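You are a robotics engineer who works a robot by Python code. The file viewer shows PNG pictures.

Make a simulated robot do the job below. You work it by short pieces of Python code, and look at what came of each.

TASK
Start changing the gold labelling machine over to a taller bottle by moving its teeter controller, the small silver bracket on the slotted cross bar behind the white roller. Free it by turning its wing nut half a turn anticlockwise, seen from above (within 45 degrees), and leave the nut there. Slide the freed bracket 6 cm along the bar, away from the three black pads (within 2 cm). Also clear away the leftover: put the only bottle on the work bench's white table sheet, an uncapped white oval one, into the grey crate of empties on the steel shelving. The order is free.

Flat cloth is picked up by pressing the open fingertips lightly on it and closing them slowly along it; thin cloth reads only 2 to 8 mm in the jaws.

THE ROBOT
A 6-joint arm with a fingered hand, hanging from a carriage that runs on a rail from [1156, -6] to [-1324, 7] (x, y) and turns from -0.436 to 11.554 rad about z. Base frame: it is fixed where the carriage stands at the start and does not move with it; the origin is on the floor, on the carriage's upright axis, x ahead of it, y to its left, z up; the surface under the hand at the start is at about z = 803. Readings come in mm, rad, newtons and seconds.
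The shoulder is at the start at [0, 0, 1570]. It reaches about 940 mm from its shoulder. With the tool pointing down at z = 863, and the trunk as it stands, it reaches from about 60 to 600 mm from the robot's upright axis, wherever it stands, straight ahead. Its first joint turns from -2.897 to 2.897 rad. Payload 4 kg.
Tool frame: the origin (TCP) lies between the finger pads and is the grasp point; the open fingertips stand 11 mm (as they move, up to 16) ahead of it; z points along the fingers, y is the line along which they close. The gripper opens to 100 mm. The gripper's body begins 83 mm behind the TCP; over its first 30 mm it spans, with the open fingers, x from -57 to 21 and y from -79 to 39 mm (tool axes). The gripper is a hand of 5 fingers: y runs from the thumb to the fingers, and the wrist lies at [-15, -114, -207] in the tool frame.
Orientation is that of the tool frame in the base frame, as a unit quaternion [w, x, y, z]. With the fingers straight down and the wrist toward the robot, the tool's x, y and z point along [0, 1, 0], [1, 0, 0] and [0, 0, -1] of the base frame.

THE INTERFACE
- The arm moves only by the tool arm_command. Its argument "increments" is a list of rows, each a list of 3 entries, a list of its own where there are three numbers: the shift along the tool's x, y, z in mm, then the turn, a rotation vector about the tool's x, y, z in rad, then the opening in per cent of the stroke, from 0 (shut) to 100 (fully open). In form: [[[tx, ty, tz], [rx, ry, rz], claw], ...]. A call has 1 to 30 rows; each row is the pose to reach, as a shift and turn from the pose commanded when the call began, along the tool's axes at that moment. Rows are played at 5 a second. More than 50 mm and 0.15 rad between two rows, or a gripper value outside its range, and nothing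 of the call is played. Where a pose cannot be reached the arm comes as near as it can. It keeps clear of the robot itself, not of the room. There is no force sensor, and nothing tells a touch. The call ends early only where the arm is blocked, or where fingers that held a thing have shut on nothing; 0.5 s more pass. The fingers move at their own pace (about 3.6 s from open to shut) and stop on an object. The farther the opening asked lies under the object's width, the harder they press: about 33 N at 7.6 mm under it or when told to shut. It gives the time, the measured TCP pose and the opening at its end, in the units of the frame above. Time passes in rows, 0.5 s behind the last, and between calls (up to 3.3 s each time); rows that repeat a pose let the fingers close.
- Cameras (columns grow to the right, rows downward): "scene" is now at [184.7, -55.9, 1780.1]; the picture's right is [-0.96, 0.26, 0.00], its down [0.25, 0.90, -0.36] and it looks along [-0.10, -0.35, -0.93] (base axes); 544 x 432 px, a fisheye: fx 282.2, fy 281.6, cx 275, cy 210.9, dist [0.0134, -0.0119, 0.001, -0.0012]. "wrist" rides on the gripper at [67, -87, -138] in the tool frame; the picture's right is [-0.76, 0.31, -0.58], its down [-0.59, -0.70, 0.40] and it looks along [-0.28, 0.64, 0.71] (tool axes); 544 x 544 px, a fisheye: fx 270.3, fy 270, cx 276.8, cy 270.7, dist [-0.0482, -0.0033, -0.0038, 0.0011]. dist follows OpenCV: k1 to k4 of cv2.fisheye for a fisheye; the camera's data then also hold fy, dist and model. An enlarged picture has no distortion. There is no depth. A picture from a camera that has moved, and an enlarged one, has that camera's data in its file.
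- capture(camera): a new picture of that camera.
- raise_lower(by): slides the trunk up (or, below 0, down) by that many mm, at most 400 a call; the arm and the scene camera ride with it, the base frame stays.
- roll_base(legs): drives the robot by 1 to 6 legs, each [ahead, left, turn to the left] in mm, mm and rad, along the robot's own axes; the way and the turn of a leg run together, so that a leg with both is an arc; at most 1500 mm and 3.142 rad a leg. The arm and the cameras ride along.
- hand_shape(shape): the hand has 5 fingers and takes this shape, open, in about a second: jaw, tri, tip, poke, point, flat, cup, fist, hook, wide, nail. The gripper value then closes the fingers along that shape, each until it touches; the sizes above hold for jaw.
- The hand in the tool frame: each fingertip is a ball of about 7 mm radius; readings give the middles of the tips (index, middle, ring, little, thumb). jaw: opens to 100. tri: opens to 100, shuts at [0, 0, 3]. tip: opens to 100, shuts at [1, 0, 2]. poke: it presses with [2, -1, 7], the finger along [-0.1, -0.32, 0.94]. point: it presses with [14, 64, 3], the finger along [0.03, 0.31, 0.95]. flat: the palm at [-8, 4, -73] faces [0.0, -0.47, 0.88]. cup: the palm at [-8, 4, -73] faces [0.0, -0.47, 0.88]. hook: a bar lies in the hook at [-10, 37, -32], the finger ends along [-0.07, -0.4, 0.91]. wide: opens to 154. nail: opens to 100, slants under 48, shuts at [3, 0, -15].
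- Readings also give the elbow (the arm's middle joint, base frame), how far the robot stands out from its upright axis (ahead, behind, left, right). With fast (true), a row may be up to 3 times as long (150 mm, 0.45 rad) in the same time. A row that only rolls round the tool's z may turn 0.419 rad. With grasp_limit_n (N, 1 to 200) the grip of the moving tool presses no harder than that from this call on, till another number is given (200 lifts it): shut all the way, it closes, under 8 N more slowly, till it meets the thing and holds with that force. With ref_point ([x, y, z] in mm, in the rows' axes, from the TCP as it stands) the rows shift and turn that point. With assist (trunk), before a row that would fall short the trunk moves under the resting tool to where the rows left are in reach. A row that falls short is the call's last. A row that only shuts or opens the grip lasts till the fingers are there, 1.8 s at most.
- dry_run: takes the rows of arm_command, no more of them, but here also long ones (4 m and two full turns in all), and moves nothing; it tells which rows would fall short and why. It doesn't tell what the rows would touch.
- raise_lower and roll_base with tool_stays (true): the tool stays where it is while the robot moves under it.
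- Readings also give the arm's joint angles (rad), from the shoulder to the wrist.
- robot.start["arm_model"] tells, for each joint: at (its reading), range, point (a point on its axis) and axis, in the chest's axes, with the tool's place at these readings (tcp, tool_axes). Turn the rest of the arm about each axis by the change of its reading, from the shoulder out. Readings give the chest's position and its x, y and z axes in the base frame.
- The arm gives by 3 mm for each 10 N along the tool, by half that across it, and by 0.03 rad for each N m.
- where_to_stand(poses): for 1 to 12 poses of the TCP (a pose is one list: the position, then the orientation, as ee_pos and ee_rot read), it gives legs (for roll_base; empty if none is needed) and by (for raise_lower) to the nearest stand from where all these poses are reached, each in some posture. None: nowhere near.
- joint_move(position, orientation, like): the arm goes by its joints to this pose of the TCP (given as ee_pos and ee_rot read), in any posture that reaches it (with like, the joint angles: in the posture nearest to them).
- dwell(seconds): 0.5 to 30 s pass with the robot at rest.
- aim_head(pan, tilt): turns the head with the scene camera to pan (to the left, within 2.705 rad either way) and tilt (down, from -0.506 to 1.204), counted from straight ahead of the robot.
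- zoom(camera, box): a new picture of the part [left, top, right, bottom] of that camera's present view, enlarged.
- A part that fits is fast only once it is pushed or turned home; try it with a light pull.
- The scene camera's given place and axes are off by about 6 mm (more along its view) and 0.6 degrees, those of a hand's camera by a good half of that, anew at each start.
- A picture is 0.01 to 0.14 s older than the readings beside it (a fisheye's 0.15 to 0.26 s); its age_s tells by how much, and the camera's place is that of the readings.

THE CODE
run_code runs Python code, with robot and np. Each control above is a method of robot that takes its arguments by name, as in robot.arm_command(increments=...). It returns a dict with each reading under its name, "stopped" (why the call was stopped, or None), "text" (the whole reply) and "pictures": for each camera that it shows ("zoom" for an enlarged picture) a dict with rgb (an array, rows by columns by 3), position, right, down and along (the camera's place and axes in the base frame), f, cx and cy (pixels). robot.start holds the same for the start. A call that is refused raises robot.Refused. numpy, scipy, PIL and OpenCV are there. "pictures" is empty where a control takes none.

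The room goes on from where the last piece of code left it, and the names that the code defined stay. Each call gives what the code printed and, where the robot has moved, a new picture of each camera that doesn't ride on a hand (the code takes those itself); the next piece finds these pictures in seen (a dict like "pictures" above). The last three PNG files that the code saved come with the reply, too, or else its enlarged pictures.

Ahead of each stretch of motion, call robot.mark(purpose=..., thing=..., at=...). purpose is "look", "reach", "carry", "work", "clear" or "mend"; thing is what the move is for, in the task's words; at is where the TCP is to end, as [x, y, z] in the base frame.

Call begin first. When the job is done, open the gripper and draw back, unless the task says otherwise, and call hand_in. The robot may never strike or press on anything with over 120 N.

Request:
begin()

```text
The code runs in /workdir/runs/start0.
time: 0.0
ee_pos: [315.0, -320.3, 982.5]
ee_rot: [0.0, 0.708, 0.707, 0.001]
finger_gap: 100.1
shape: jaw
fingertips: [[6.2, 54.4, 0.3], [-10.7, 57.1, 3.7], [-28.8, 56.6, 0.0], [-43.0, 53.4, -21.1], [0.2, -58.4, 3.5]]
joint angles: [1.227, 0.197, 0.0, 1.417, -1.285, -0.939, 0.072]
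elbow: [35.9, -103.8, 1211.8]
trunk travel left (down, up): [-523.0, 77.0]
robot x, y, heading: [3.4, 4.1, 0.001]
stands out: [385.0, 94.0, 94.0, 383.0]
chest position: [-1.1, 0.4, 1569.4]
chest axes: [[1.0, 0.0, 0.0], [0.0, 1.0, 0.0], [0.0, 0.0, 1.0]]
head pan, tilt: [-1.838, 1.201]
at 0 s; pictures: scene
```

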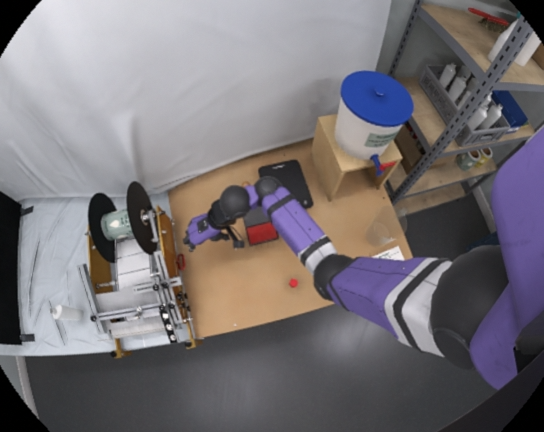

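```python
from PIL import Image
import cv2
print({k:(v if k!='pictures' else list(v)) for k,v in robot.start.items()})
def save(p,name,scale=1):
    im=Image.fromarray(p['rgb'])
    if scale!=1: im=im.resize((int(im.width*scale),int(im.height*scale)),Image.LANCZOS)
    im.save(name)
def meta(p): return {k:v for k,v in p.items() if k!='rgb'}
s0=robot.capture(camera='scene')['pictures']['scene']; print(meta(s0))
z=robot.zoom(camera='scene',box=[30,170,230,370]);print(z['text'])
z1=z['pictures']['zoom'];print(meta(z1), z1['rgb'].shape)
w0=robot.capture(camera='wrist')['pictures']['wrist'];print(meta(w0))
save(s0,'s0.png',2);save(z1,'z1.png',1.5);save(w0,'w0.png',1.5)
```

```text
{'stopped': None, 'text': 'time: 0.0\nee_pos: [315.0, -320.3, 982.5]\nee_rot: [0.0, 0.708, 0.707, 0.001]\nfinger_gap: 100.1\nshape: jaw\nfingertips: [[6.2, 54.4, 0.3], [-10.7, 57.1, 3.7], [-28.8, 56.6, 0.0], [-43.0, 53.4, -21.1], [0.2, -58.4, 3.5]]\njoint angles: [1.227, 0.197, 0.0, 1.417, -1.285, -0.939, 0.072]\nelbow: [35.9, -103.8, 1211.8]\ntrunk travel left (down, up): [-523.0, 77.0]\nrobot x, y, heading: [3.4, 4.1, 0.001]\nstands out: [385.0, 94.0, 94.0, 383.0]\nchest position: [-1.1, 0.4, 1569.4]\nchest axes: [[1.0, 0.0, 0.0], [0.0, 1.0, 0.0], [0.0, 0.0, 1.0]]\nhead pan, tilt: [-1.838, 1.201]', 'time': 0.0, 'ee_pos': [315.0, -320.3, 982.5], 'ee_rot': [0.0, 0.708, 0.707, 0.001], 'finger_gap': 100.1, 'shape': 'jaw', 'fingertips': [[6.2, 54.4, 0.3], [-10.7, 57.1, 3.7], [-28.8, 56.6, 0.0], [-43.0, 53.4, -21.1], [0.2, -58.4, 3.5]], 'joint angles': [1.227, 0.197, 0.0, 1.417, -1.285, -0.939, 0.072], 'elbow': [35.9, -103.8, 1211.8], 'trunk travel left (down, up)': [-523.0, 77.0], 'robot x, y, heading': [3.4, 4.1, 0.001], 'stands out': [385.0, 94.0, 94.0, 383.0], 'chest position': [-1.1, 0.4, 1569.4],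 'chest axes': [[1.0, 0.0, 0.0], [0.0, 1.0, 0.0], [0.0, 0.0, 1.0]], 'head pan, tilt': [-1.838, 1.201], 'pictures': ['scene', 'wrist'], 'arm_model': {'at': [1.22714, 0.19809, 0.0, 1.41791, -1.28474, -0.93934, 0.07173], 'range': [[-2.86234, 2.86234], [-1.15192, 2.16421], [0.0, 0.0], [0.03491, 2.56563], [-1.46608, 1.46608], [-2.00713, 2.00713], [-3.00197, 3.00197]], 'point': [[0.0, 0.0, 102.8], [0.0, 0.0, 0.0], [7.4, -20.6, -109.2], [37.0, -103.4, -356.5], [121.6, -339.8, -382.7], [199.6, -335.3, -381.7], [241.7, -335.3, -437.6]], 'axis': [[0.0, 0.0, -1.0], [-0.9415, -0.337, 0.0], [0.0, 0.0, 0.0], [-0.9415, -0.337, 0.0], [0.0152, -0.0424, -0.999], [0.0572, -0.9974, 0.0432], [0.6016, -0.0001, -0.7988]], 'slides': [False, False, False, False, False, False, False], 'tcp': [313.8, -320.3, -588.7], 'tool_axes': [[0.0001, 1.0, -0.0001], [1.0, -0.0001, -0.0003], [-0.0003, -0.0001, -1.0]]}}
{'position': array([ 184.7,  -55.9, 1780.1]), 'right': array([-0.9645,  0.2643,  0.    ]), 'down': array([ 0.2463,  0.8989, -0.3624]), 'along': array([-0.0958, -0.3495, -0.932 ]), 'f': 282.2, 'cx': 275.0, 'cy': 210.9, 'fy': 281.6, 'dist': array([ 0.0134, -0.0119,  0.001 , -0.0012]), 'model': 'fisheye', 'age_s': 0.208}
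1.54 times; it has an f, cx and cy of its own
{'position': array([ 184.7,  -55.9, 1780.1]), 'right': array([-0.9645,  0.2643,  0.    ]), 'down': array([ 0.2463,  0.8989, -0.3624]), 'along': array([-0.0958, -0.3495, -0.932 ]), 'f': 434.7, 'cx': 614.1, 'cy': 115.0, 'age_s': 0.208} (544, 544, 3)
{'position': array([ 227.2, -255.2, 1118.9]), 'right': array([ 0.3053, -0.7571,  0.5775]), 'down': array([-0.7042, -0.5877, -0.3983]), 'along': array([ 0.6411, -0.2851, -0.7126]), 'f': 270.3, 'cx': 276.8, 'cy': 270.7, 'fy': 270.0, 'dist': array([-0.0482, -0.0033, -0.0038,  0.0011]), 'model': 'fisheye', 'age_s': 0.251}
at 0 s; pictures: s0.png, z1.png, w0.png
```

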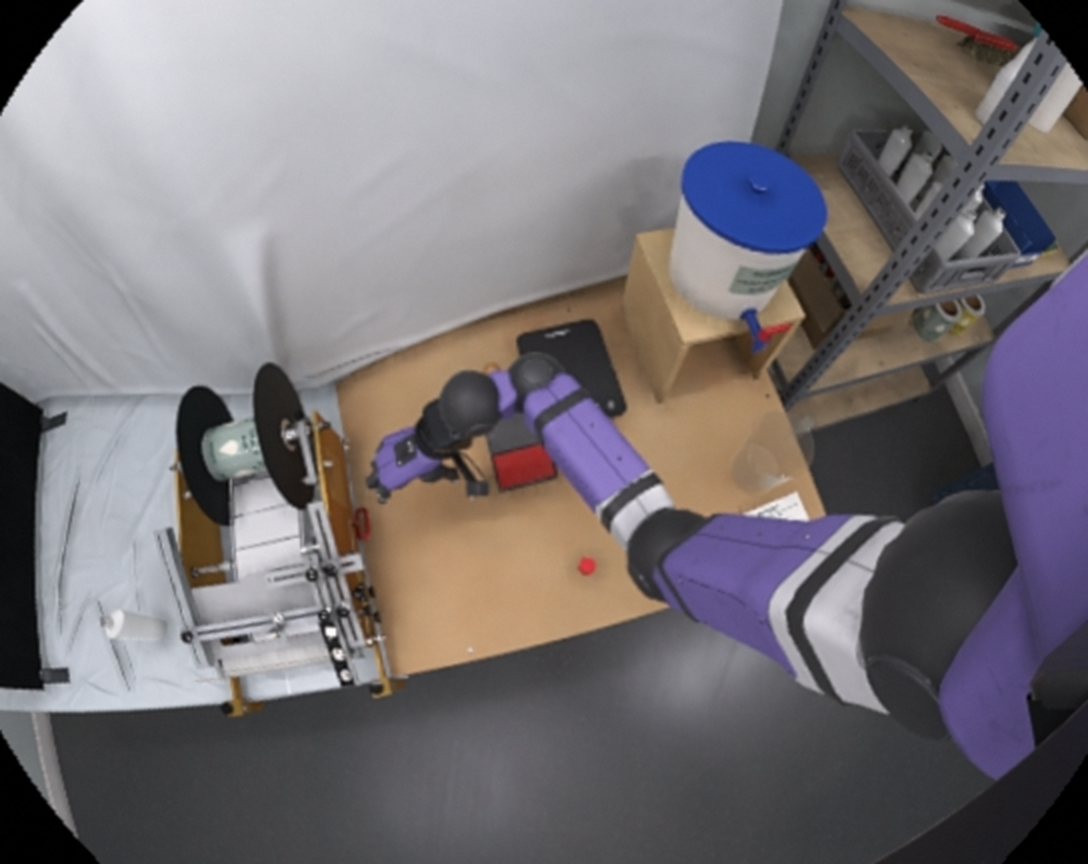

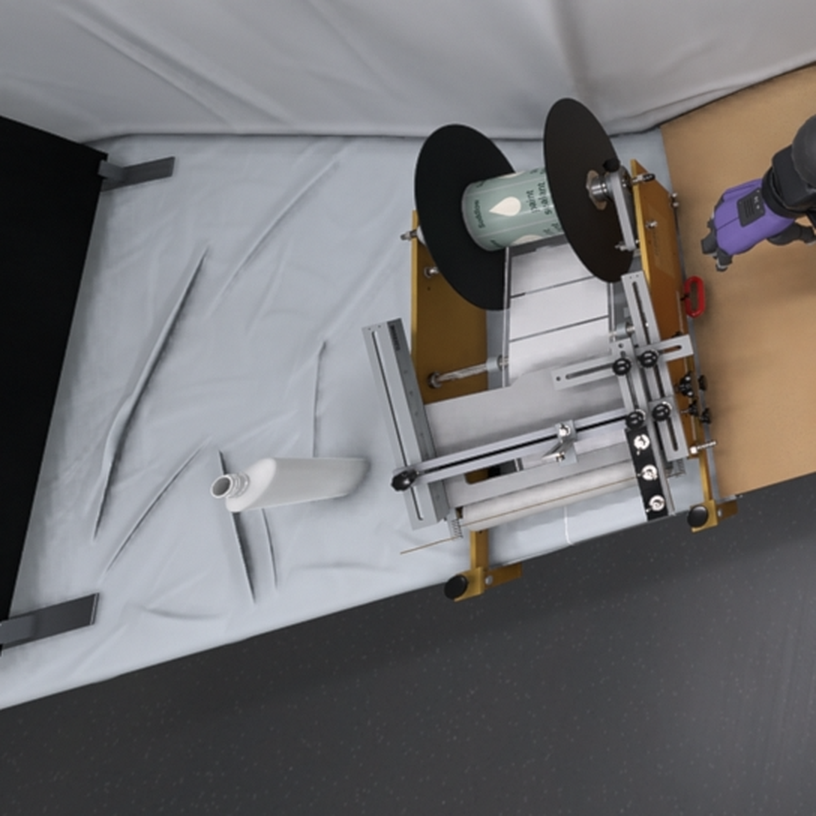

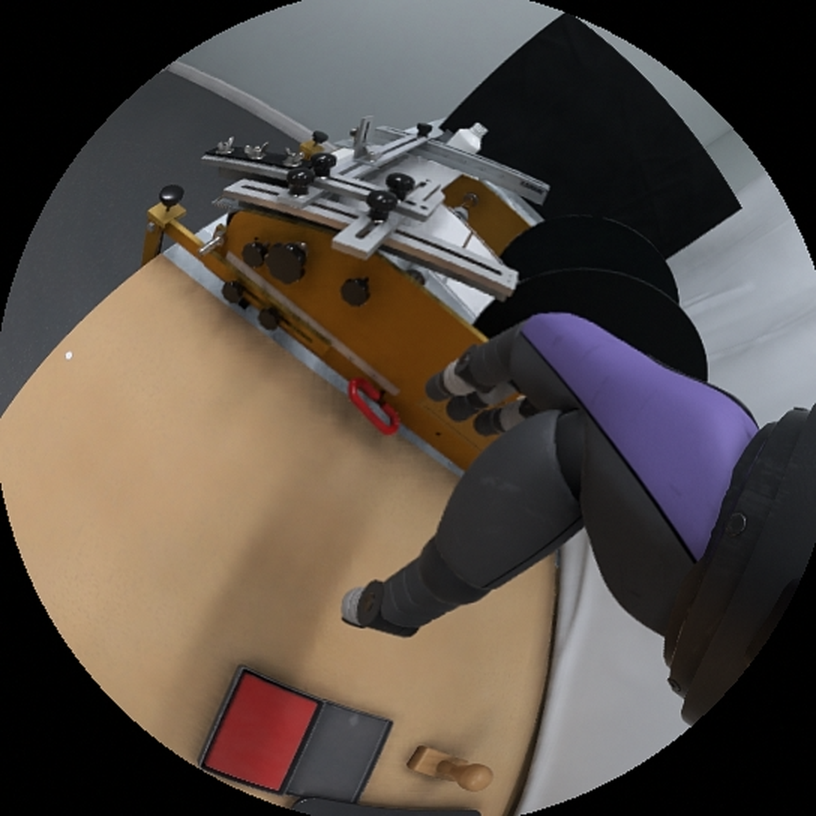

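```python
def zoom(cam,box,name=None,scale=1.6):
    z=robot.zoom(camera=cam,box=box)['pictures']['zoom']
    if name: save(z,name,scale)
    return z
zb0=zoom('scene',[112,285,172,345],'a.png')
zw0=zoom('wrist',[195,60,295,160],'b.png')
zc0=zoom('scene',[400,40,544,184],'c.png')
print(meta(zb0),meta(zw0),meta(zc0))
```

```text
{'position': array([ 184.7,  -55.9, 1780.1]), 'right': array([-0.9645,  0.2643,  0.    ]), 'down': array([ 0.2463,  0.8989, -0.3624]), 'along': array([-0.0958, -0.3495, -0.932 ]), 'f': 1691.2, 'cx': 1204.8, 'cy': -463.2, 'age_s': 0.208} {'position': array([ 227.2, -255.2, 1118.9]), 'right': array([ 0.3053, -0.7571,  0.5775]), 'down': array([-0.7042, -0.5877, -0.3983]), 'along': array([ 0.6411, -0.2851, -0.7126]), 'f': 813.0, 'cx': 409.9, 'cy': 901.4, 'age_s': 0.251} {'position': array([ 184.7,  -55.9, 1780.1]), 'right': array([-0.9645,  0.2643,  0.    ]), 'down': array([ 0.2463,  0.8989, -0.3624]), 'along': array([-0.0958, -0.3495, -0.932 ]), 'f': 266.4, 'cx': -27.4, 'cy': 571.0, 'age_s': 0.208}
at 0 s; pictures: a.png, b.png, c.png
```

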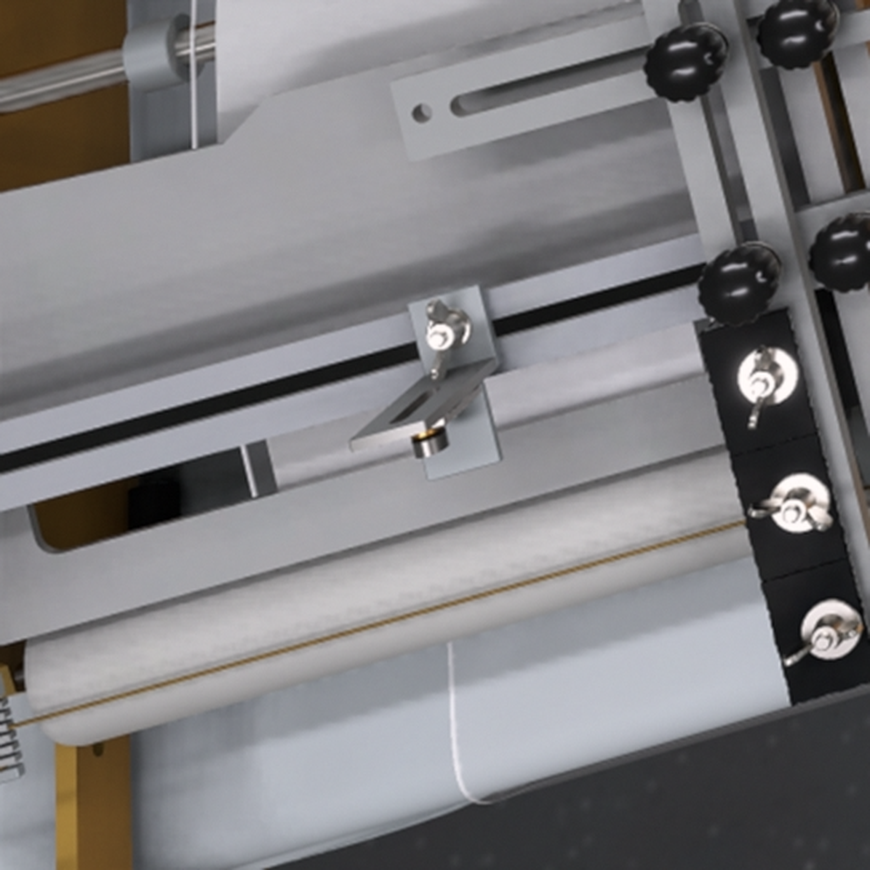

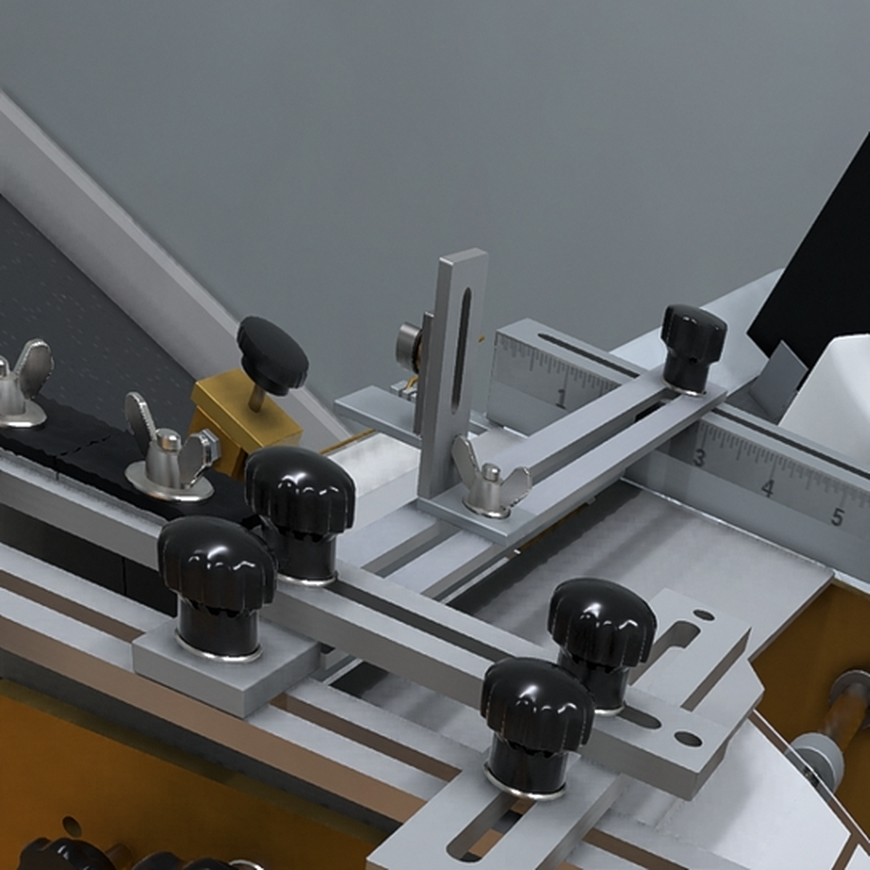

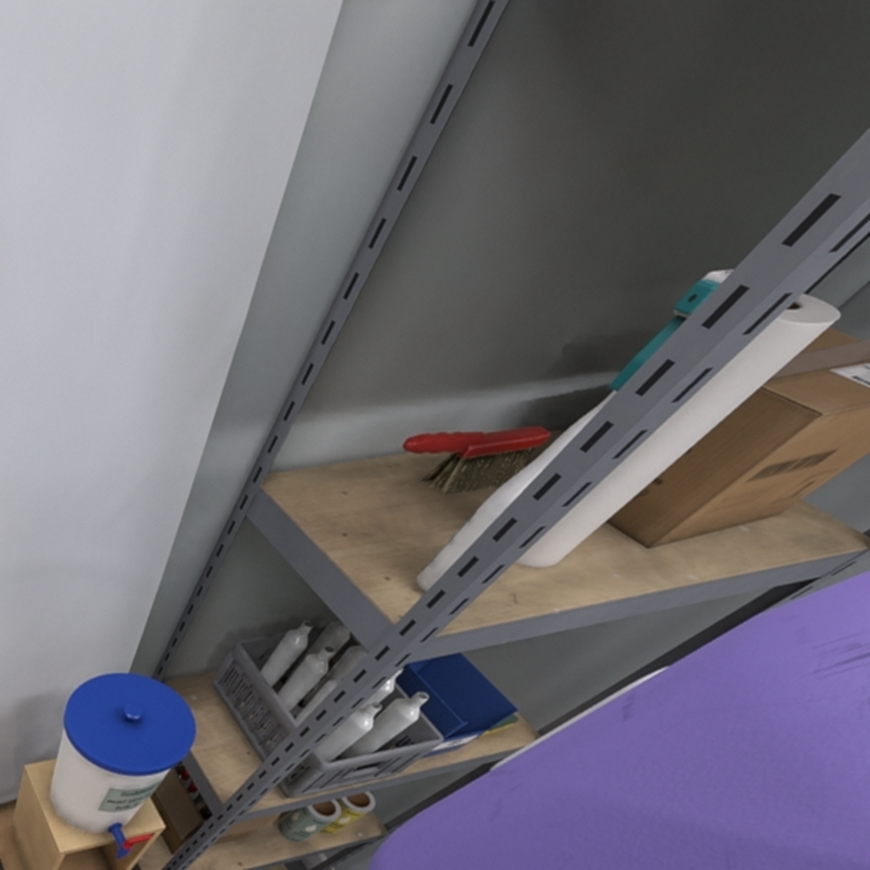

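```python
from scipy.spatial.transform import Rotation as Rot
np.set_printoptions(precision=3,suppress=True,linewidth=160)
def ray(p,u,v,scale=1):
    if scale!=1:
        u=(u+0.5)/scale-0.5; v=(v+0.5)/scale-0.5
    if p.get('model')=='fisheye':
        K=np.array([[p['f'],0,p['cx']],[0,p['fy'],p['cy']],[0,0,1.]])
        xd=(u-p['cx'])/p['f']; yd=(v-p['cy'])/p['fy']; td=np.hypot(xd,yd); k=p['dist']; t=td
        for _ in range(20): t=td/(1+k[0]*t**2+k[1]*t**4+k[2]*t**6+k[3]*t**8)
        d=np.array([np.sin(t)*xd/max(td,1e-9),np.sin(t)*yd/max(td,1e-9),np.cos(t)])
    else:
        d=np.array([(u-p['cx'])/p['f'],(v-p['cy'])/p.get('fy',p['f']),1.])
    D=d[0]*np.array(p['right'])+d[1]*np.array(p['down'])+d[2]*np.array(p['along'])
    return np.array(p['position'],float),D/np.linalg.norm(D)
def proj(p,X,scale=1):
    X=np.atleast_2d(np.array(X,float))-np.array(p['position'])
    x=X@np.array(p['right']);y=X@np.array(p['down']);z=X@np.array(p['along'])
    if p.get('model')=='fisheye':
        r=np.hypot(x,y);t=np.arctan2(r,z);k=p['dist'];td=t*(1+k[0]*t**2+k[1]*t**4+k[2]*t**6+k[3]*t**8)
        u=p['cx']+p['f']*td*x/np.maximum(r,1e-9);v=p['cy']+p['fy']*td*y/np.maximum(r,1e-9)
    else:
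        u=p['cx']+p['f']*x/z;v=p['cy']+p.get('fy',p['f'])*y/z
    return np.stack([(u+.5)*scale-.5,(v+.5)*scale-.5],-1)
def tri(*rays):
    A=np.zeros((3,3));b=np.zeros(3)
    for o,d in rays:
        M=np.eye(3)-np.outer(d,d);A+=M;b+=M@o
    X=np.linalg.solve(A,b)
    return X,[round(float(np.linalg.norm(np.cross(X-o,d))),1) for o,d in rays]
def onz(r,z):
    o,d=r;return o+d*(z-o[2])/d[2]
zb1=zoom('scene',[128,300,156,328],'a.png')
zw1=zoom('wrist',[228,76,266,114],'b.png')
print(meta(zb1),meta(zw1))
print('nut top',tri(ray(zb0,438,337,1.6),ray(zw0,490,467,1.6)))
print('upright top',tri(ray(zb0,387,434,1.6),ray(zw0,464,256,1.6)))
print('knob',tri(ray(zb0,735,286,1.6),ray(zw0,300,462,1.6)))
print('padnut',tri(ray(zb0,761,385,1.6),ray(zw0,168,435,1.6)))
```

```text
{'position': array([ 184.7,  -55.9, 1780.1]), 'right': array([-0.965,  0.264,  0.   ]), 'down': array([ 0.246,  0.899, -0.362]), 'along': array([-0.096, -0.349, -0.932]), 'f': 2029.4, 'cx': 1363.5, 'cy': -577.2, 'age_s': 0.208} {'position': array([ 227.2, -255.2, 1118.9]), 'right': array([ 0.305, -0.757,  0.578]), 'down': array([-0.704, -0.588, -0.398]), 'along': array([ 0.641, -0.285, -0.713]), 'f': 2029.3, 'cx': 556.4, 'cy': 1900.7, 'age_s': 0.251}
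nut top (array([ 595.352, -166.685,  957.39 ]), [6.5, 6.5])
upright top (array([ 595.577, -141.293,  987.226]), [6.0, 6.0])
knob (array([ 508.362, -155.45 ,  968.853]), [5.4, 5.4])
padnut (array([ 511.558, -129.038,  951.184]), [5.5, 5.5])
at 0 s; pictures: a.png, b.png
```

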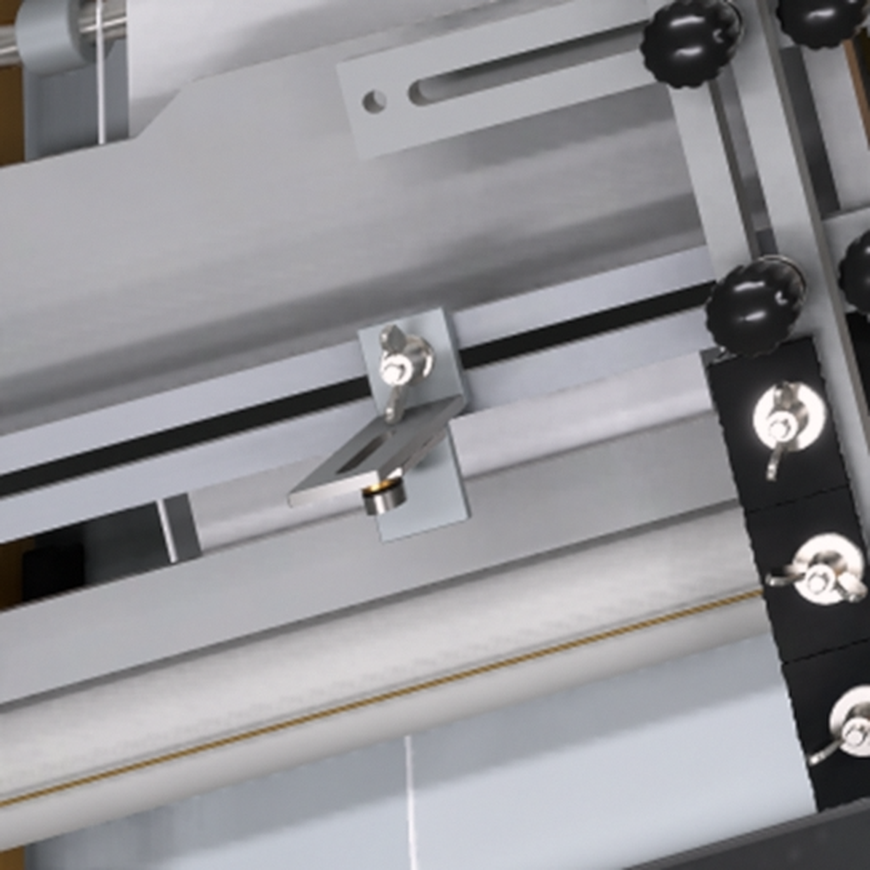

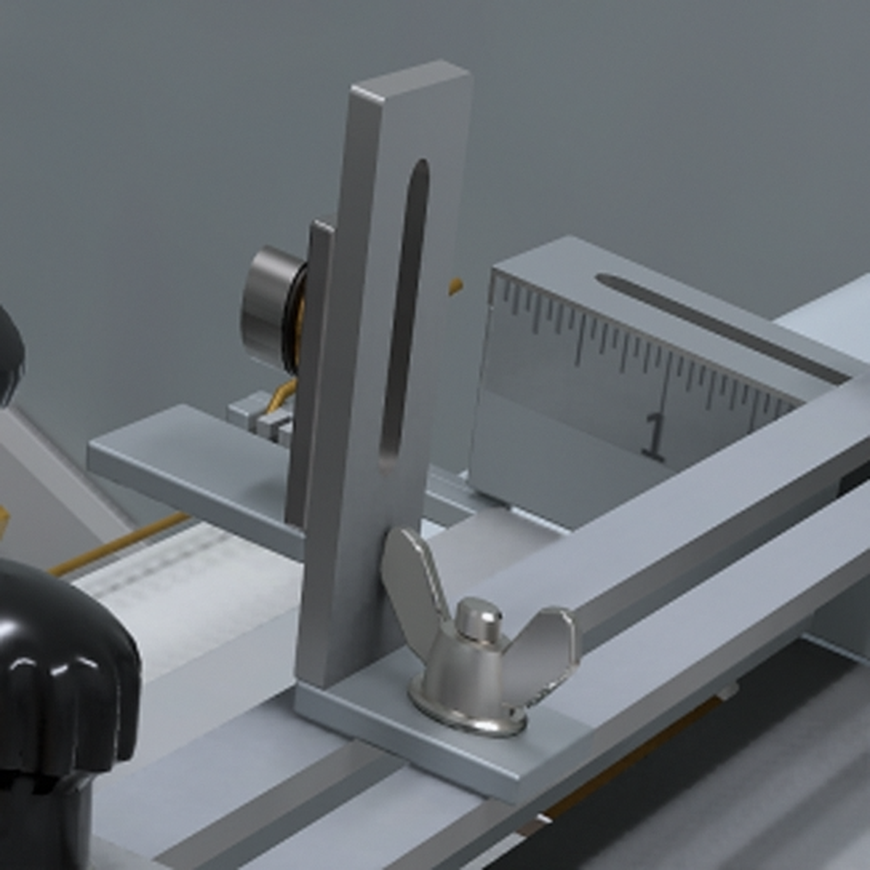

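```python
AM=robot.start['arm_model']
from scipy.optimize import least_squares
def fk(q,chest=np.zeros(3),head=0.,allp=False):
    R=np.eye(3);t=np.zeros(3);P=[]
    for i in range(7):
        p=np.array(AM['point'][i]);a=np.array(AM['axis'][i])
        P.append(R@p+t)
        if np.linalg.norm(a)<.5: continue
        Ri=Rot.from_rotvec(a/np.linalg.norm(a)*(q[i]-AM['at'][i])).as_matrix()
        t=R@(p-Ri@p)+t;R=R@Ri
    Rz=Rot.from_euler('z',head).as_matrix()
    pos=Rz@(R@np.array(AM['tcp'])+t)+chest
    Rt=Rz@R@np.array(AM['tool_axes']).T
    if allp: return pos,Rt,np.array([Rz@p+chest for p in P])
    return pos,Rt
IDX=[0,1,3,4,5,6]
LO=np.array([AM['range'][i][0] for i in IDX]);HI=np.array([AM['range'][i][1] for i in IDX])
def full(x):
    q=np.zeros(7);q[IDX]=x;return q
def ik(pos,R,chest,head=0.,q0=None):
    q0=np.array(AM['at'] if q0 is None else q0)
    def f(x):
        p,Rt=fk(full(x),chest,head)
        return np.r_[p-pos,200*Rot.from_matrix(Rt@R.T).as_rotvec()]
    r=least_squares(f,np.clip(q0[IDX],LO+1e-4,HI-1e-4),bounds=(LO,HI))
    return full(r.x),np.linalg.norm(r.fun)
def q2R(q): return Rot.from_quat([q[1],q[2],q[3],q[0]]).as_matrix()
def R2q(R):
    q=Rot.from_matrix(R).as_quat();return [q[3],q[0],q[1],q[2]]
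print(fk(robot.start['joint angles'],np.array(robot.start['chest position'])))
S=1.6
pairs={'plate -x-y':((442,307),(518,781)),'plate +x-y':((358,330),(594,729)),'screw top':((394,371),(479,604)),
'wing -y top':((390,327),(560,608)),'wing +y top':((390,419),(400,528)),'up top -x+y':((379,482),(351,86)),'up top +x+y':((291,506),(441,60)),'up top +x-y':((288,494),(472,72)),
'foot -x+y':((470,517),(88,444)),'foot +x+y':((383,541),(185,404)),'up base -x-y':((463,396),(327,688))}
for k,(a,b) in pairs.items():
    X,e=tri(ray(zb1,*a,S),ray(zw1,*b,S)); o,d=ray(zw1,*b,S); print(k,X,e,o+d*((X-o)@d))
zbt=zoom('scene',[44,292,88,336],'a.png')
zwb=zoom('wrist',[290,70,340,120],'b.png')
zh=zoom('scene',[175,180,255,260],'c.png')
```

```text
(array([ 312.523, -318.989,  980.025]), array([[-0.   ,  1.   , -0.001],
       [ 1.   ,  0.   ,  0.002],
       [ 0.002, -0.001, -1.   ]]))
plate -x-y [ 586.194 -179.263  951.751] [7.1, 7.1] [ 588.322 -185.726  953.685]
plate +x-y [ 605.454 -179.425  952.587] [7.2, 7.2] [ 607.519 -186.077  954.567]
screw top [ 595.274 -166.65   957.737] [6.7, 6.7] [ 597.408 -172.701  959.564]
wing -y top [ 591.362 -175.039  965.171] [5.9, 5.9] [ 593.146 -180.442  966.809]
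wing +y top [ 597.728 -156.311  956.373] [6.6, 6.6] [ 599.991 -162.264  958.181]
up top -x+y [ 586.001 -139.639  986.456] [6.1, 6.1] [ 588.255 -145.052  988.12 ]
up top +x+y [ 605.102 -139.947  986.935] [6.2, 6.2] [ 607.296 -145.524  988.64 ]
up top +x-y [ 604.984 -142.695  988.188] [6.4, 6.4] [ 607.195 -148.448  989.94 ]
foot -x+y [ 586.99  -130.335  944.952] [6.2, 6.2] [ 589.571 -135.741  946.63 ]
foot +x+y [ 606.745 -130.678  945.723] [6.4, 6.4] [ 609.281 -136.321  947.462]
up base -x-y [ 587.041 -158.861  944.025] [7.3, 7.3] [ 589.595 -165.376  945.993]
at 0 s; pictures: a.png, b.png, c.png
```

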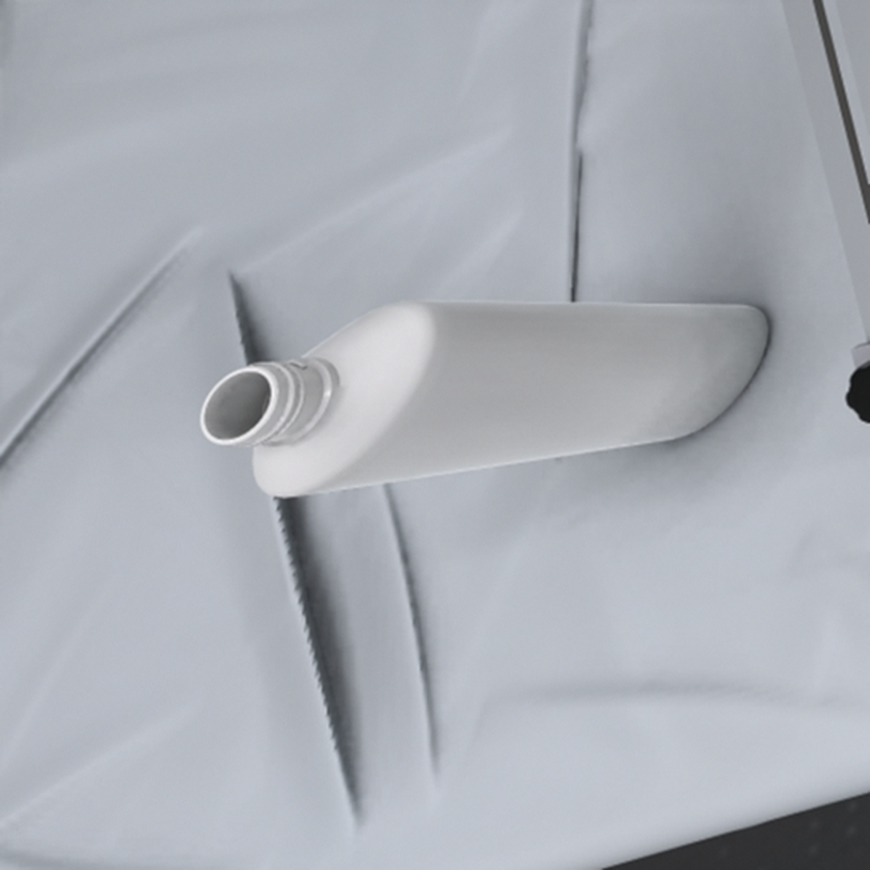

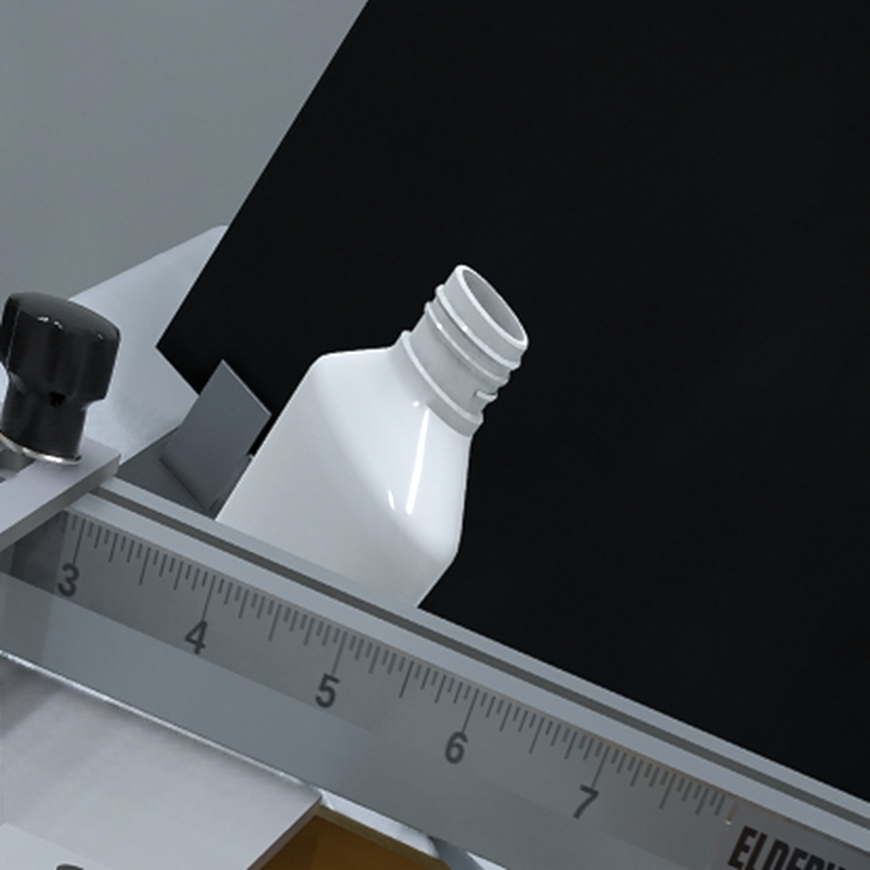

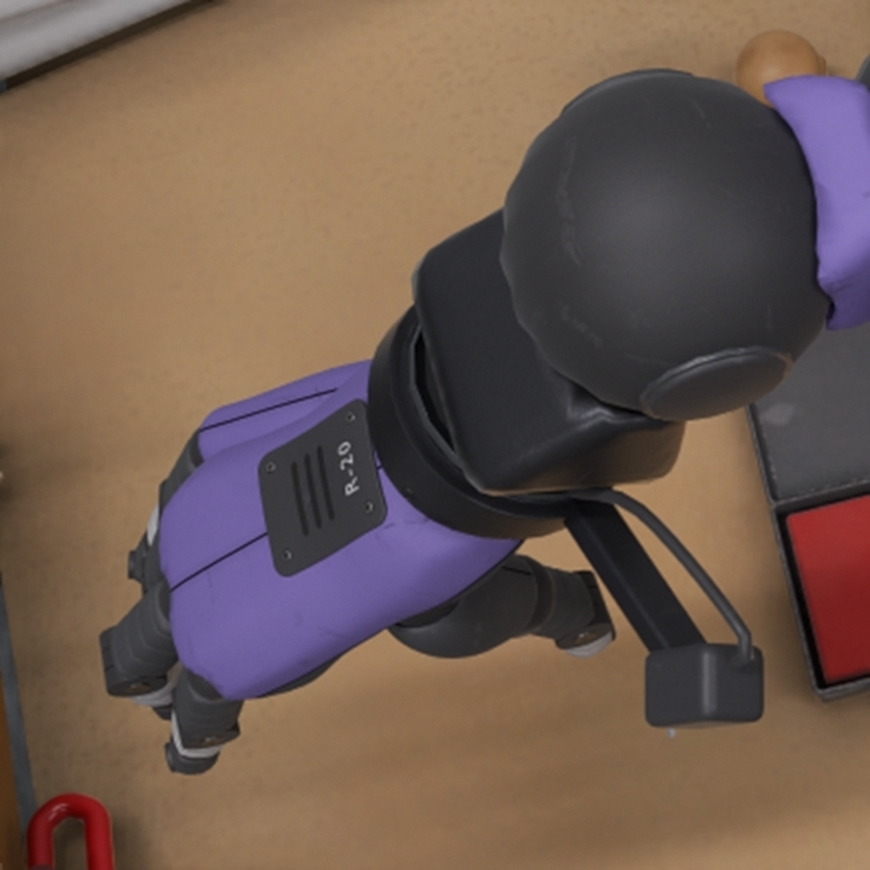

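```python
print('mouth',tri(ray(zbt,237,407,S),ray(zwb,492,305,S)))
print('bottle base', onz(ray(zbt,762,315,S),803),onz(ray(zbt,660,440,S),803))
zc1=zoom('scene',[415,55,525,165],'a.png')
zc2=zoom('scene',[415,55,475,115],'b.png')
zc3=zoom('scene',[452,88,516,152],'c.png')
```

```text
mouth (array([ 952.439, -209.21 ,  980.878]), [8.4, 8.4])
bottle base [ 929.78  -213.953  803.   ] [ 965.291 -179.152  803.   ]
at 0 s; pictures: a.png, b.png, c.png
```

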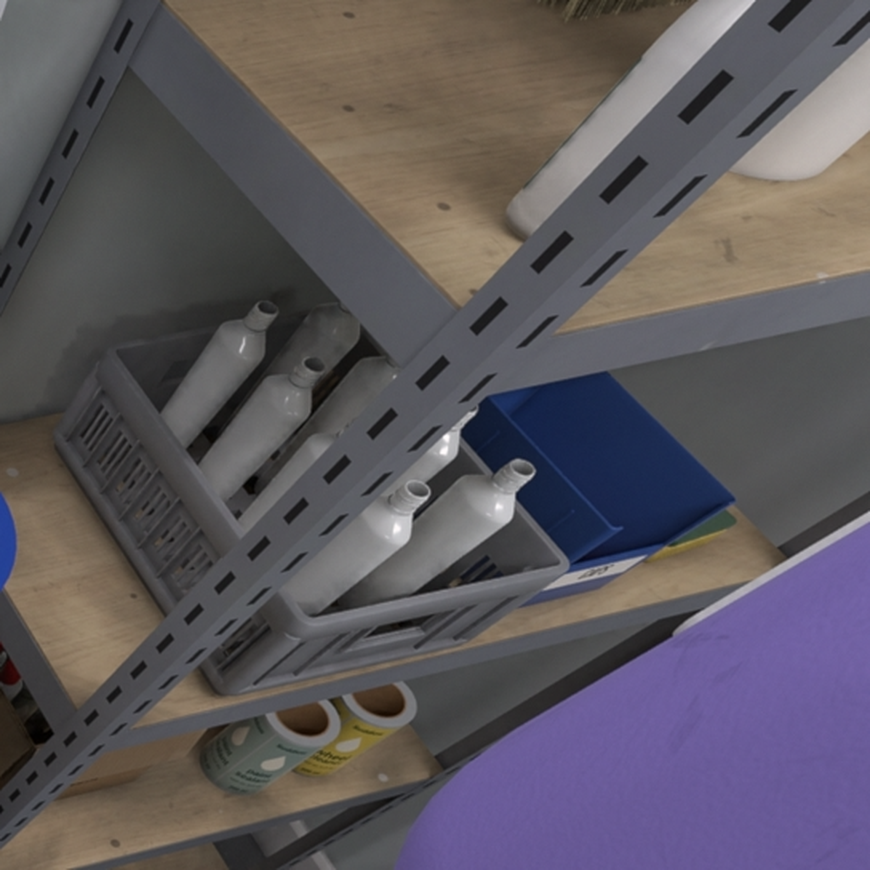

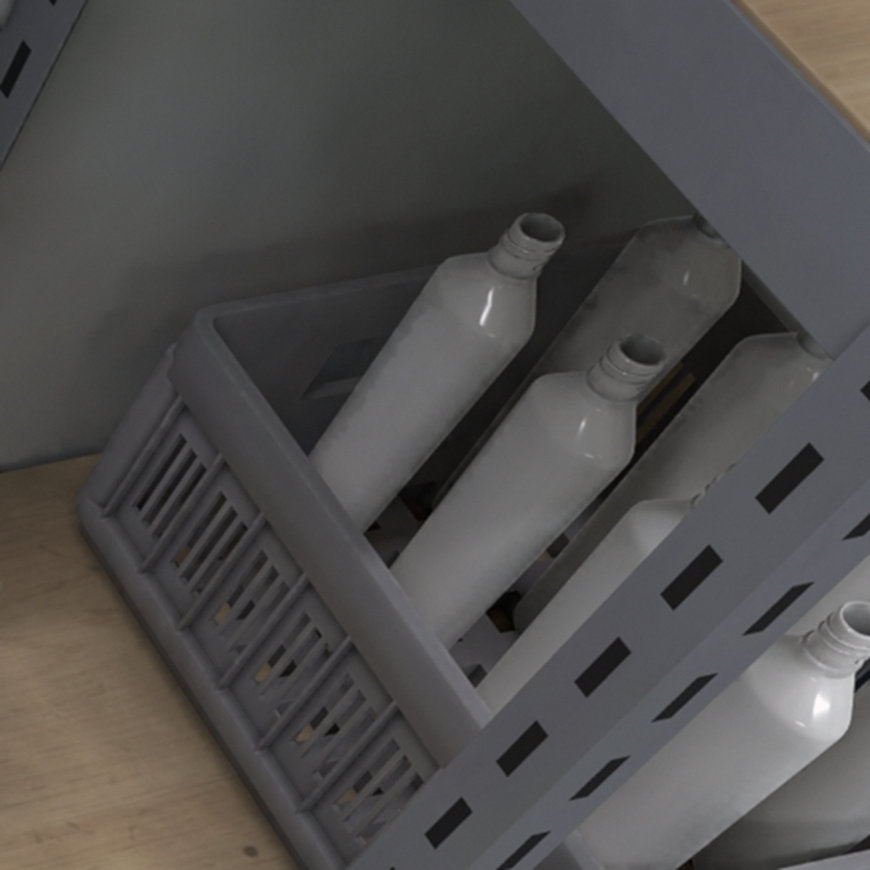

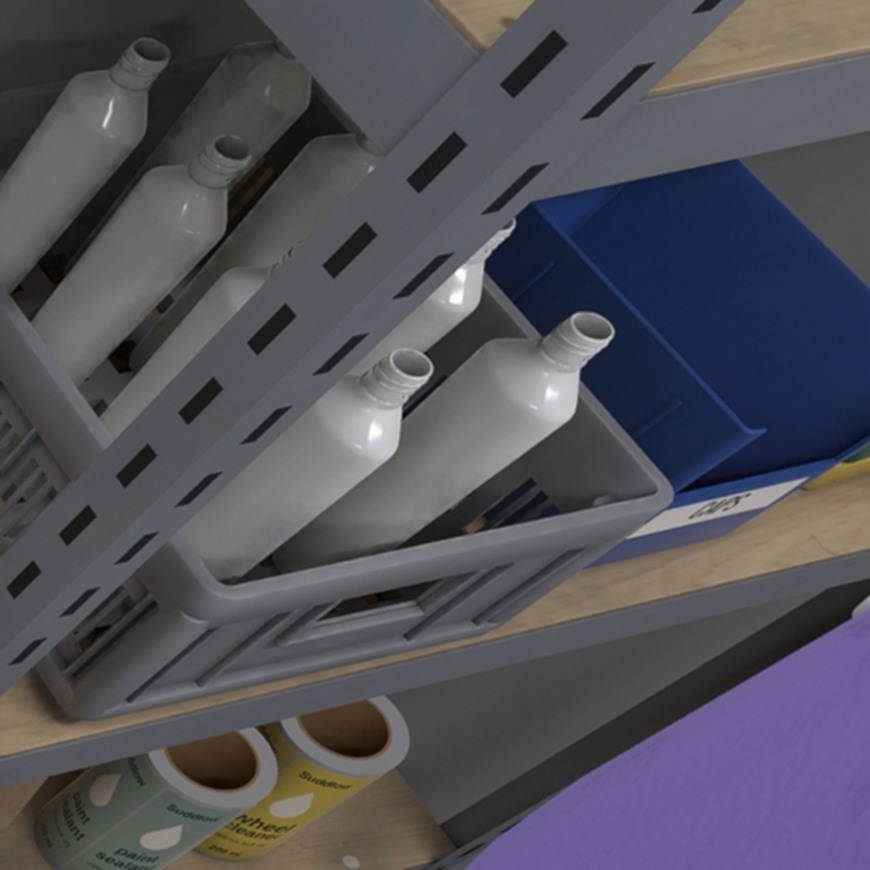

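```python
def ony(r,y):
    o,d=r;return o+d*(y-o[1])/d[1]
def onx(r,x):
    o,d=r;return o+d*(x-o[0])/d[0]
for zr in (850,900,950):
    A=onz(ray(zc1,105,347,S),zr);B=onz(ray(zc1,300,626,S),zr);C=onz(ray(zc1,574,562,S),zr)
    print(zr,A,B,C,np.linalg.norm(A-B),np.linalg.norm(B-C))
    b=ony(ray(zc1,220,696,S),B[1]-5);print(' bottom',b)
    print(' shelf front',onz(ray(zc1,135,730,S),b[2]),onz(ray(zc1,745,580,S),b[2]))
    yf=onz(ray(zc1,135,730,S),b[2])[1]
    print(' upper shelf',ony(ray(zc1,600,327,S),yf),ony(ray(zc1,600,370,S),yf))
    for uv in [(266,307),(314,364),(416,489),(521,468)]: print('  mouth',onz(ray(zc1,*uv,S),b[2]+182))
```

```text
850 [ -990.123 -1051.711   850.   ] [-980.001 -554.188  850.   ] [-1366.196  -551.11    850.   ] 497.6261990793482 386.2076097932842
 bottom [-996.12  -559.188  699.869]
 shelf front [-856.841 -540.625  699.869] [-1831.771  -537.754   699.869]
 upper shelf [-883.824 -540.625 1248.155] [-948.174 -540.625 1198.133]
  mouth [-1202.608 -1029.885   881.869]
  mouth [-1203.079  -914.608   881.869]
  mouth [-1200.079  -686.113   881.869]
  mouth [-1349.522  -681.643   881.869]
900 [-926.967 -998.178  900.   ] [-917.389 -527.401  900.   ] [-1282.823  -524.489   900.   ] 470.87497882994774 365.4459922363934
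 bottom [-933.273 -532.401  757.363]
 shelf front [-801.407 -514.826  757.363] [-1724.447  -512.108   757.363]
 upper shelf [-826.953 -514.826 1276.467] [-887.878 -514.826 1229.108]
  mouth [-1113.81   -967.542   939.363]
  mouth [-1114.25   -859.644   939.363]
  mouth [-1111.443  -645.774   939.363]
  mouth [-1251.32   -641.59    939.363]
950 [-863.811 -944.646  950.   ] [-854.778 -500.614  950.   ] [-1199.451  -497.867   950.   ] 444.12375858054725 344.68437467950235
 bottom [-870.425 -505.614  814.856]
 shelf front [-745.972 -489.027  814.856] [-1617.124  -486.462   814.856]
 upper shelf [-770.082 -489.027 1304.779] [-827.583 -489.027 1260.082]
  mouth [-1025.011  -905.2     996.856]
  mouth [-1025.422  -804.68    996.856]
  mouth [-1022.806  -605.436   996.856]
  mouth [-1153.117  -601.538   996.856]
at 0 s; pictures: none, as the robot has not moved
```

```python
R0=np.array([[0,1,0],[1,0,0],[0,0,-1.]]).T
def E(ax,d): return Rot.from_euler(ax,d,degrees=True).as_matrix()
TIP=np.array([13.8,61.8,-3.6])
def cond(q):
    J=[]
    p0,Ra=fk(q)
    for i in IDX:
        qq=q.copy();qq[i]+=1e-4;p,Rb=fk(qq);J.append(np.r_[(p-p0),300*Rot.from_matrix(Rb@Ra.T).as_rotvec()]/1e-4)
    return np.linalg.svd(np.array(J))[1][-1]
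nut=np.array([596,-170,957.])
for cz in (1570,1640):
  for bx in (150,300,400,500,620):
    for yaw,th,lean in [(0,25,0),(0,20,5),(0,25,8),(-20,20,0),(0,32,10)]:
        R=E('x',-lean)@E('z',yaw)@E('y',th)@R0
        out=[]
        for d in ([0,0,70],[0,0,0],[60,15,0]):
            q,e=ik(nut+d-R@TIP,R,np.array([bx,0,cz]));out.append(f"{np.degrees(q[IDX]).round().astype(int)} e{e:.0f} c{cond(q):.0f}")
        print(cz,bx,(yaw,th,lean),*out)
```

```text
1570 150 (0, 25, 0) [ 37  16  90 -84 -84  48] e37 c18 [ 38  15  81 -67 -82  30] e0 c30 [ 29  19  75 -42 -81  13] e0 c32
1570 150 (0, 20, 5) [ 38  13  97 -84 -84  47] e17 c13 [ 32   5  93 -28 -80  -4] e0 c24 [ 23  12  84 -11 -78 -13] e0 c31
1570 150 (0, 25, 8) [ 26   8 103 -15 -97 -13] e0 c30 [ 17   8  90  37 -83 -55] e0 c16 [ 14  16  80  31 -81 -46] e0 c27
1570 150 (-20, 20, 0) [ 37  11  99 -84 -86  68] e18 c8 [ 29   3  95 -16 -81   7] e0 c20 [ 20  10  86   0 -79   0] e0 c28
1570 150 (0, 32, 10) [  26   13   98  -30 -104    3] e0 c48 [ 32  19  80 -75 -94  42] e14 c0 [  8  26  66  64 -80 -73] e0 c48
1570 300 (0, 25, 0) [  35   -8  120   28 -104  -62] e0 c54 [ 56  -4 104 -84 -81  29] e18 c16 [ 46   3  96 -84 -82  39] e11 c19
1570 300 (0, 20, 5) [ 57 -11 122 -84 -80  29] e35 c4 [ 58  -8 108 -78 -78  20] e0 c18 [ 44  -6 105 -54 -80  10] e0 c17
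1570 300 (0, 25, 8) [ 35 -12 124   4 -98 -39] e0 c36 [ 49 -11 111 -50 -85   1] e0 c2 [ 15  -2 104  62 -85 -78] e0 c6
1570 300 (-20, 20, 0) [ 30 -14 125  35 -95 -44] e0 c29 [ 56 -12 111 -67 -79  31] e0 c14 [ 40  -9 108 -38 -81  19] e0 c14
1570 300 (0, 32, 10) [  36   -8  122  -20 -105  -17] e0 c55 [ 44  -6 109 -60 -94  15] e0 c19 [ 36   2 100 -66 -96  29] e0 c19
1570 400 (0, 25, 0) [  48  -18  129   34 -106  -80] e0 c57 [ 76 -16 114 -84 -79   9] e26 c11 [ 62 -11 110 -84 -80  24] e20 c12
1570 400 (0, 20, 5) [ 79 -24 131 -84 -76   7] e42 c5 [ 82 -18 116 -84 -74   3] e9 c19 [ 65 -13 113 -84 -77  19] e0 c17
1570 400 (0, 25, 8) [ 44 -23 133  25 -96 -69] e0 c34 [ 75 -17 118 -84 -81   9] e3 c6 [ 56 -15 116 -64 -84   8] e0 c1
1570 400 (-20, 20, 0) [ 81 -25 132 -84 -77  26] e39 c3 [ 83 -20 118 -84 -75  22] e6 c17 [ 64 -17 116 -72 -78  29] e0 c14
1570 400 (0, 32, 10) [  50  -21  133  -14 -101  -36] e0 c45 [ 64 -18 119 -64 -90   0] e0 c14 [ 48 -12 115 -62 -93  13] e0 c19
1570 500 (0, 25, 0) [  70  -23  133   36 -109 -104] e0 c66 [104 -23 118 -84 -80 -19] e36 c7 [ 86 -22 118 -84 -79  -1] e27 c8
1570 500 (0, 20, 5) [109 -32 134 -84 -75 -23] e58 c5 [112 -26 119 -84 -74 -28] e28 c17 [ 94 -24 120 -84 -73 -10] e14 c18
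1570 500 (0, 25, 8) [  61  -29  137   49  -99 -110] e0 c40 [109 -26 122 -84 -77 -24] e14 c10 [ 88 -24 122 -84 -78  -4] e4 c7
1570 500 (-20, 20, 0) [113 -34 135 -84 -75  -7] e54 c3 [116 -28 120 -84 -74 -11] e25 c16 [ 97 -26 121 -84 -74   8] e10 c17
1570 500 (0, 32, 10) [ 67 -32 139   7 -96 -74] e0 c34 [ 90 -30 126 -46 -83 -44] e1 c0 [ 76 -22 123 -78 -88   2] e0 c11
1570 620 (0, 25, 0) [ 106  -21  131   27 -115 -131] e4 c83 [134 -23 116 -84 -83 -50] e51 c2 [124 -27 120 -84 -81 -39] e41 c3
1570 620 (0, 20, 5) [ 108  -22  131   42 -115 -148] e6 c78 [141 -24 116 -84 -78 -57] e53 c12 [132 -29 120 -84 -76 -48] e41 c13
1570 620 (0, 25, 8) [ 105  -24  135   42 -111 -146] e0 c66 [142 -26 119 -84 -78 -57] e38 c10 [132 -30 123 -84 -77 -48] e25 c9
1570 620 (-20, 20, 0) [ 112  -22  132   42 -115 -131] e3 c78 [145 -25 117 -84 -78 -40] e51 c11 [137 -30 121 -84 -77 -32] e38 c11
1570 620 (0, 32, 10) [  98  -29  138   34 -101 -131] e0 c46 [140 -27 123 -84 -80 -55] e19 c3 [126 -30 126 -84 -80 -42] e7 c1
1640 150 (0, 25, 0) [ 38  15  81 -67 -82  30] e0 c30 [ 32  10  74 -23 -73 -10] e0 c55 [ 26  18  63 -15 -70 -11] e0 c69
1640 150 (0, 20, 5) [ 32   5  93 -28 -80  -4] e0 c24 [ 29   5  80 -10 -68 -19] e0 c65 [ 22  13  70  -5 -65 -19] e0 c76
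1640 150 (0, 25, 8) [ 17   8  90  37 -83 -55] e0 c16 [ 22   7  79   9 -72 -32] e0 c56 [ 17  16  67  11 -69 -29] e0 c69
1640 150 (-20, 20, 0) [ 29   3  95 -16 -81   7] e0 c20 [ 26   3  82  -5 -68  -1] e0 c63 [ 20  12  72   0 -66   0] e0 c73
1640 150 (0, 32, 10) [ 32  19  80 -75 -94  42] e14 c0 [ 15  13  72  35 -75 -50] e0 c53 [ 12  22  59  29 -72 -41] e0 c68
1640 300 (0, 25, 0) [ 56  -4 104 -84 -81  29] e18 c16 [ 52  -7  95 -44 -76  -9] e0 c37 [ 40  -2  90 -34 -76  -7] e0 c41
1640 300 (0, 20, 5) [ 58  -8 108 -78 -78  20] e0 c18 [ 49 -14  99 -27 -69 -23] e0 c51 [ 36  -8  95 -17 -69 -20] e0 c55
1640 300 (0, 25, 8) [ 49 -11 111 -50 -85   1] e0 c2 [ 37 -13 101  -3 -73 -35] e0 c44 [ 26  -7  95   6 -73 -33] e0 c46
1640 300 (-20, 20, 0) [ 56 -12 111 -67 -79  31] e0 c14 [ 46 -16 101 -21 -69  -6] e0 c52 [ 33 -10  96 -11 -69  -2] e0 c55
1640 300 (0, 32, 10) [ 44  -6 109 -60 -94  15] e0 c19 [ 22  -8  97  38 -78 -60] e0 c32 [ 14  -1  89  44 -78 -59] e0 c36
1640 400 (0, 25, 0) [ 76 -16 114 -84 -79   9] e26 c11 [ 75 -15 102 -60 -77 -16] e0 c30 [ 58 -13 100 -47 -76 -11] e0 c34
1640 400 (0, 20, 5) [ 82 -18 116 -84 -74   3] e9 c19 [ 77 -22 105 -46 -68 -32] e0 c45 [ 55 -19 104 -31 -68 -26] e0 c49
1640 400 (0, 25, 8) [ 75 -17 118 -84 -81   9] e3 c6 [ 61 -24 108 -20 -71 -42] e0 c43 [ 41 -20 106  -6 -72 -36] e0 c44
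1640 400 (-20, 20, 0) [ 83 -20 118 -84 -75  22] e6 c17 [ 75 -24 107 -39 -68 -17] e0 c46 [ 52 -22 105 -24 -67  -9] e0 c50
1640 400 (0, 32, 10) [ 64 -18 119 -64 -90   0] e0 c14 [ 38 -22 108  19 -75 -57] e0 c36 [ 22 -15 103  35 -77 -58] e0 c31
1640 500 (0, 25, 0) [104 -23 118 -84 -80 -19] e36 c7 [106 -17 102 -84 -78 -23] e0 c22 [ 86 -20 105 -64 -77 -22] e0 c26
1640 500 (0, 20, 5) [112 -26 119 -84 -74 -28] e28 c17 [115 -21 104 -77 -72 -41] e0 c34 [ 91 -26 107 -54 -69 -39] e0 c41
1640 500 (0, 25, 8) [109 -26 122 -84 -77 -24] e14 c10 [103 -28 110 -47 -71 -57] e0 c35 [ 73 -29 111 -26 -69 -48] e0 c41
1640 500 (-20, 20, 0) [116 -28 120 -84 -74 -11] e25 c16 [118 -25 106 -70 -72 -29] e0 c34 [ 90 -28 109 -47 -68 -25] e0 c42
1640 500 (0, 32, 10) [ 90 -30 126 -46 -83 -44] e1 c0 [ 73 -31 114  -6 -72 -68] e0 c38 [ 45 -28 112  12 -73 -57] e0 c39
1640 620 (0, 25, 0) [134 -23 116 -84 -83 -50] e51 c2 [136 -15  99 -84 -82 -52] e15 c15 [125 -20 103 -84 -81 -42] e7 c16
1640 620 (0, 20, 5) [141 -24 116 -84 -78 -57] e53 c12 [144 -16  99 -84 -77 -61] e19 c27 [136 -22 103 -84 -75 -53] e9 c27
1640 620 (0, 25, 8) [142 -26 119 -84 -78 -57] e38 c10 [145 -19 103 -84 -77 -62] e5 c24 [133 -27 109 -70 -75 -65] e0 c25
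1640 620 (-20, 20, 0) [145 -25 117 -84 -78 -40] e51 c11 [148 -17  99 -84 -77 -44] e16 c26 [141 -23 104 -84 -76 -38] e6 c26
1640 620 (0, 32, 10) [140 -27 123 -84 -80 -55] e19 c3 [133 -28 112 -46 -75 -88] e0 c28 [105 -34 115 -24 -71 -83] e0 c35
at 0 s; pictures: none, as the robot has not moved
```

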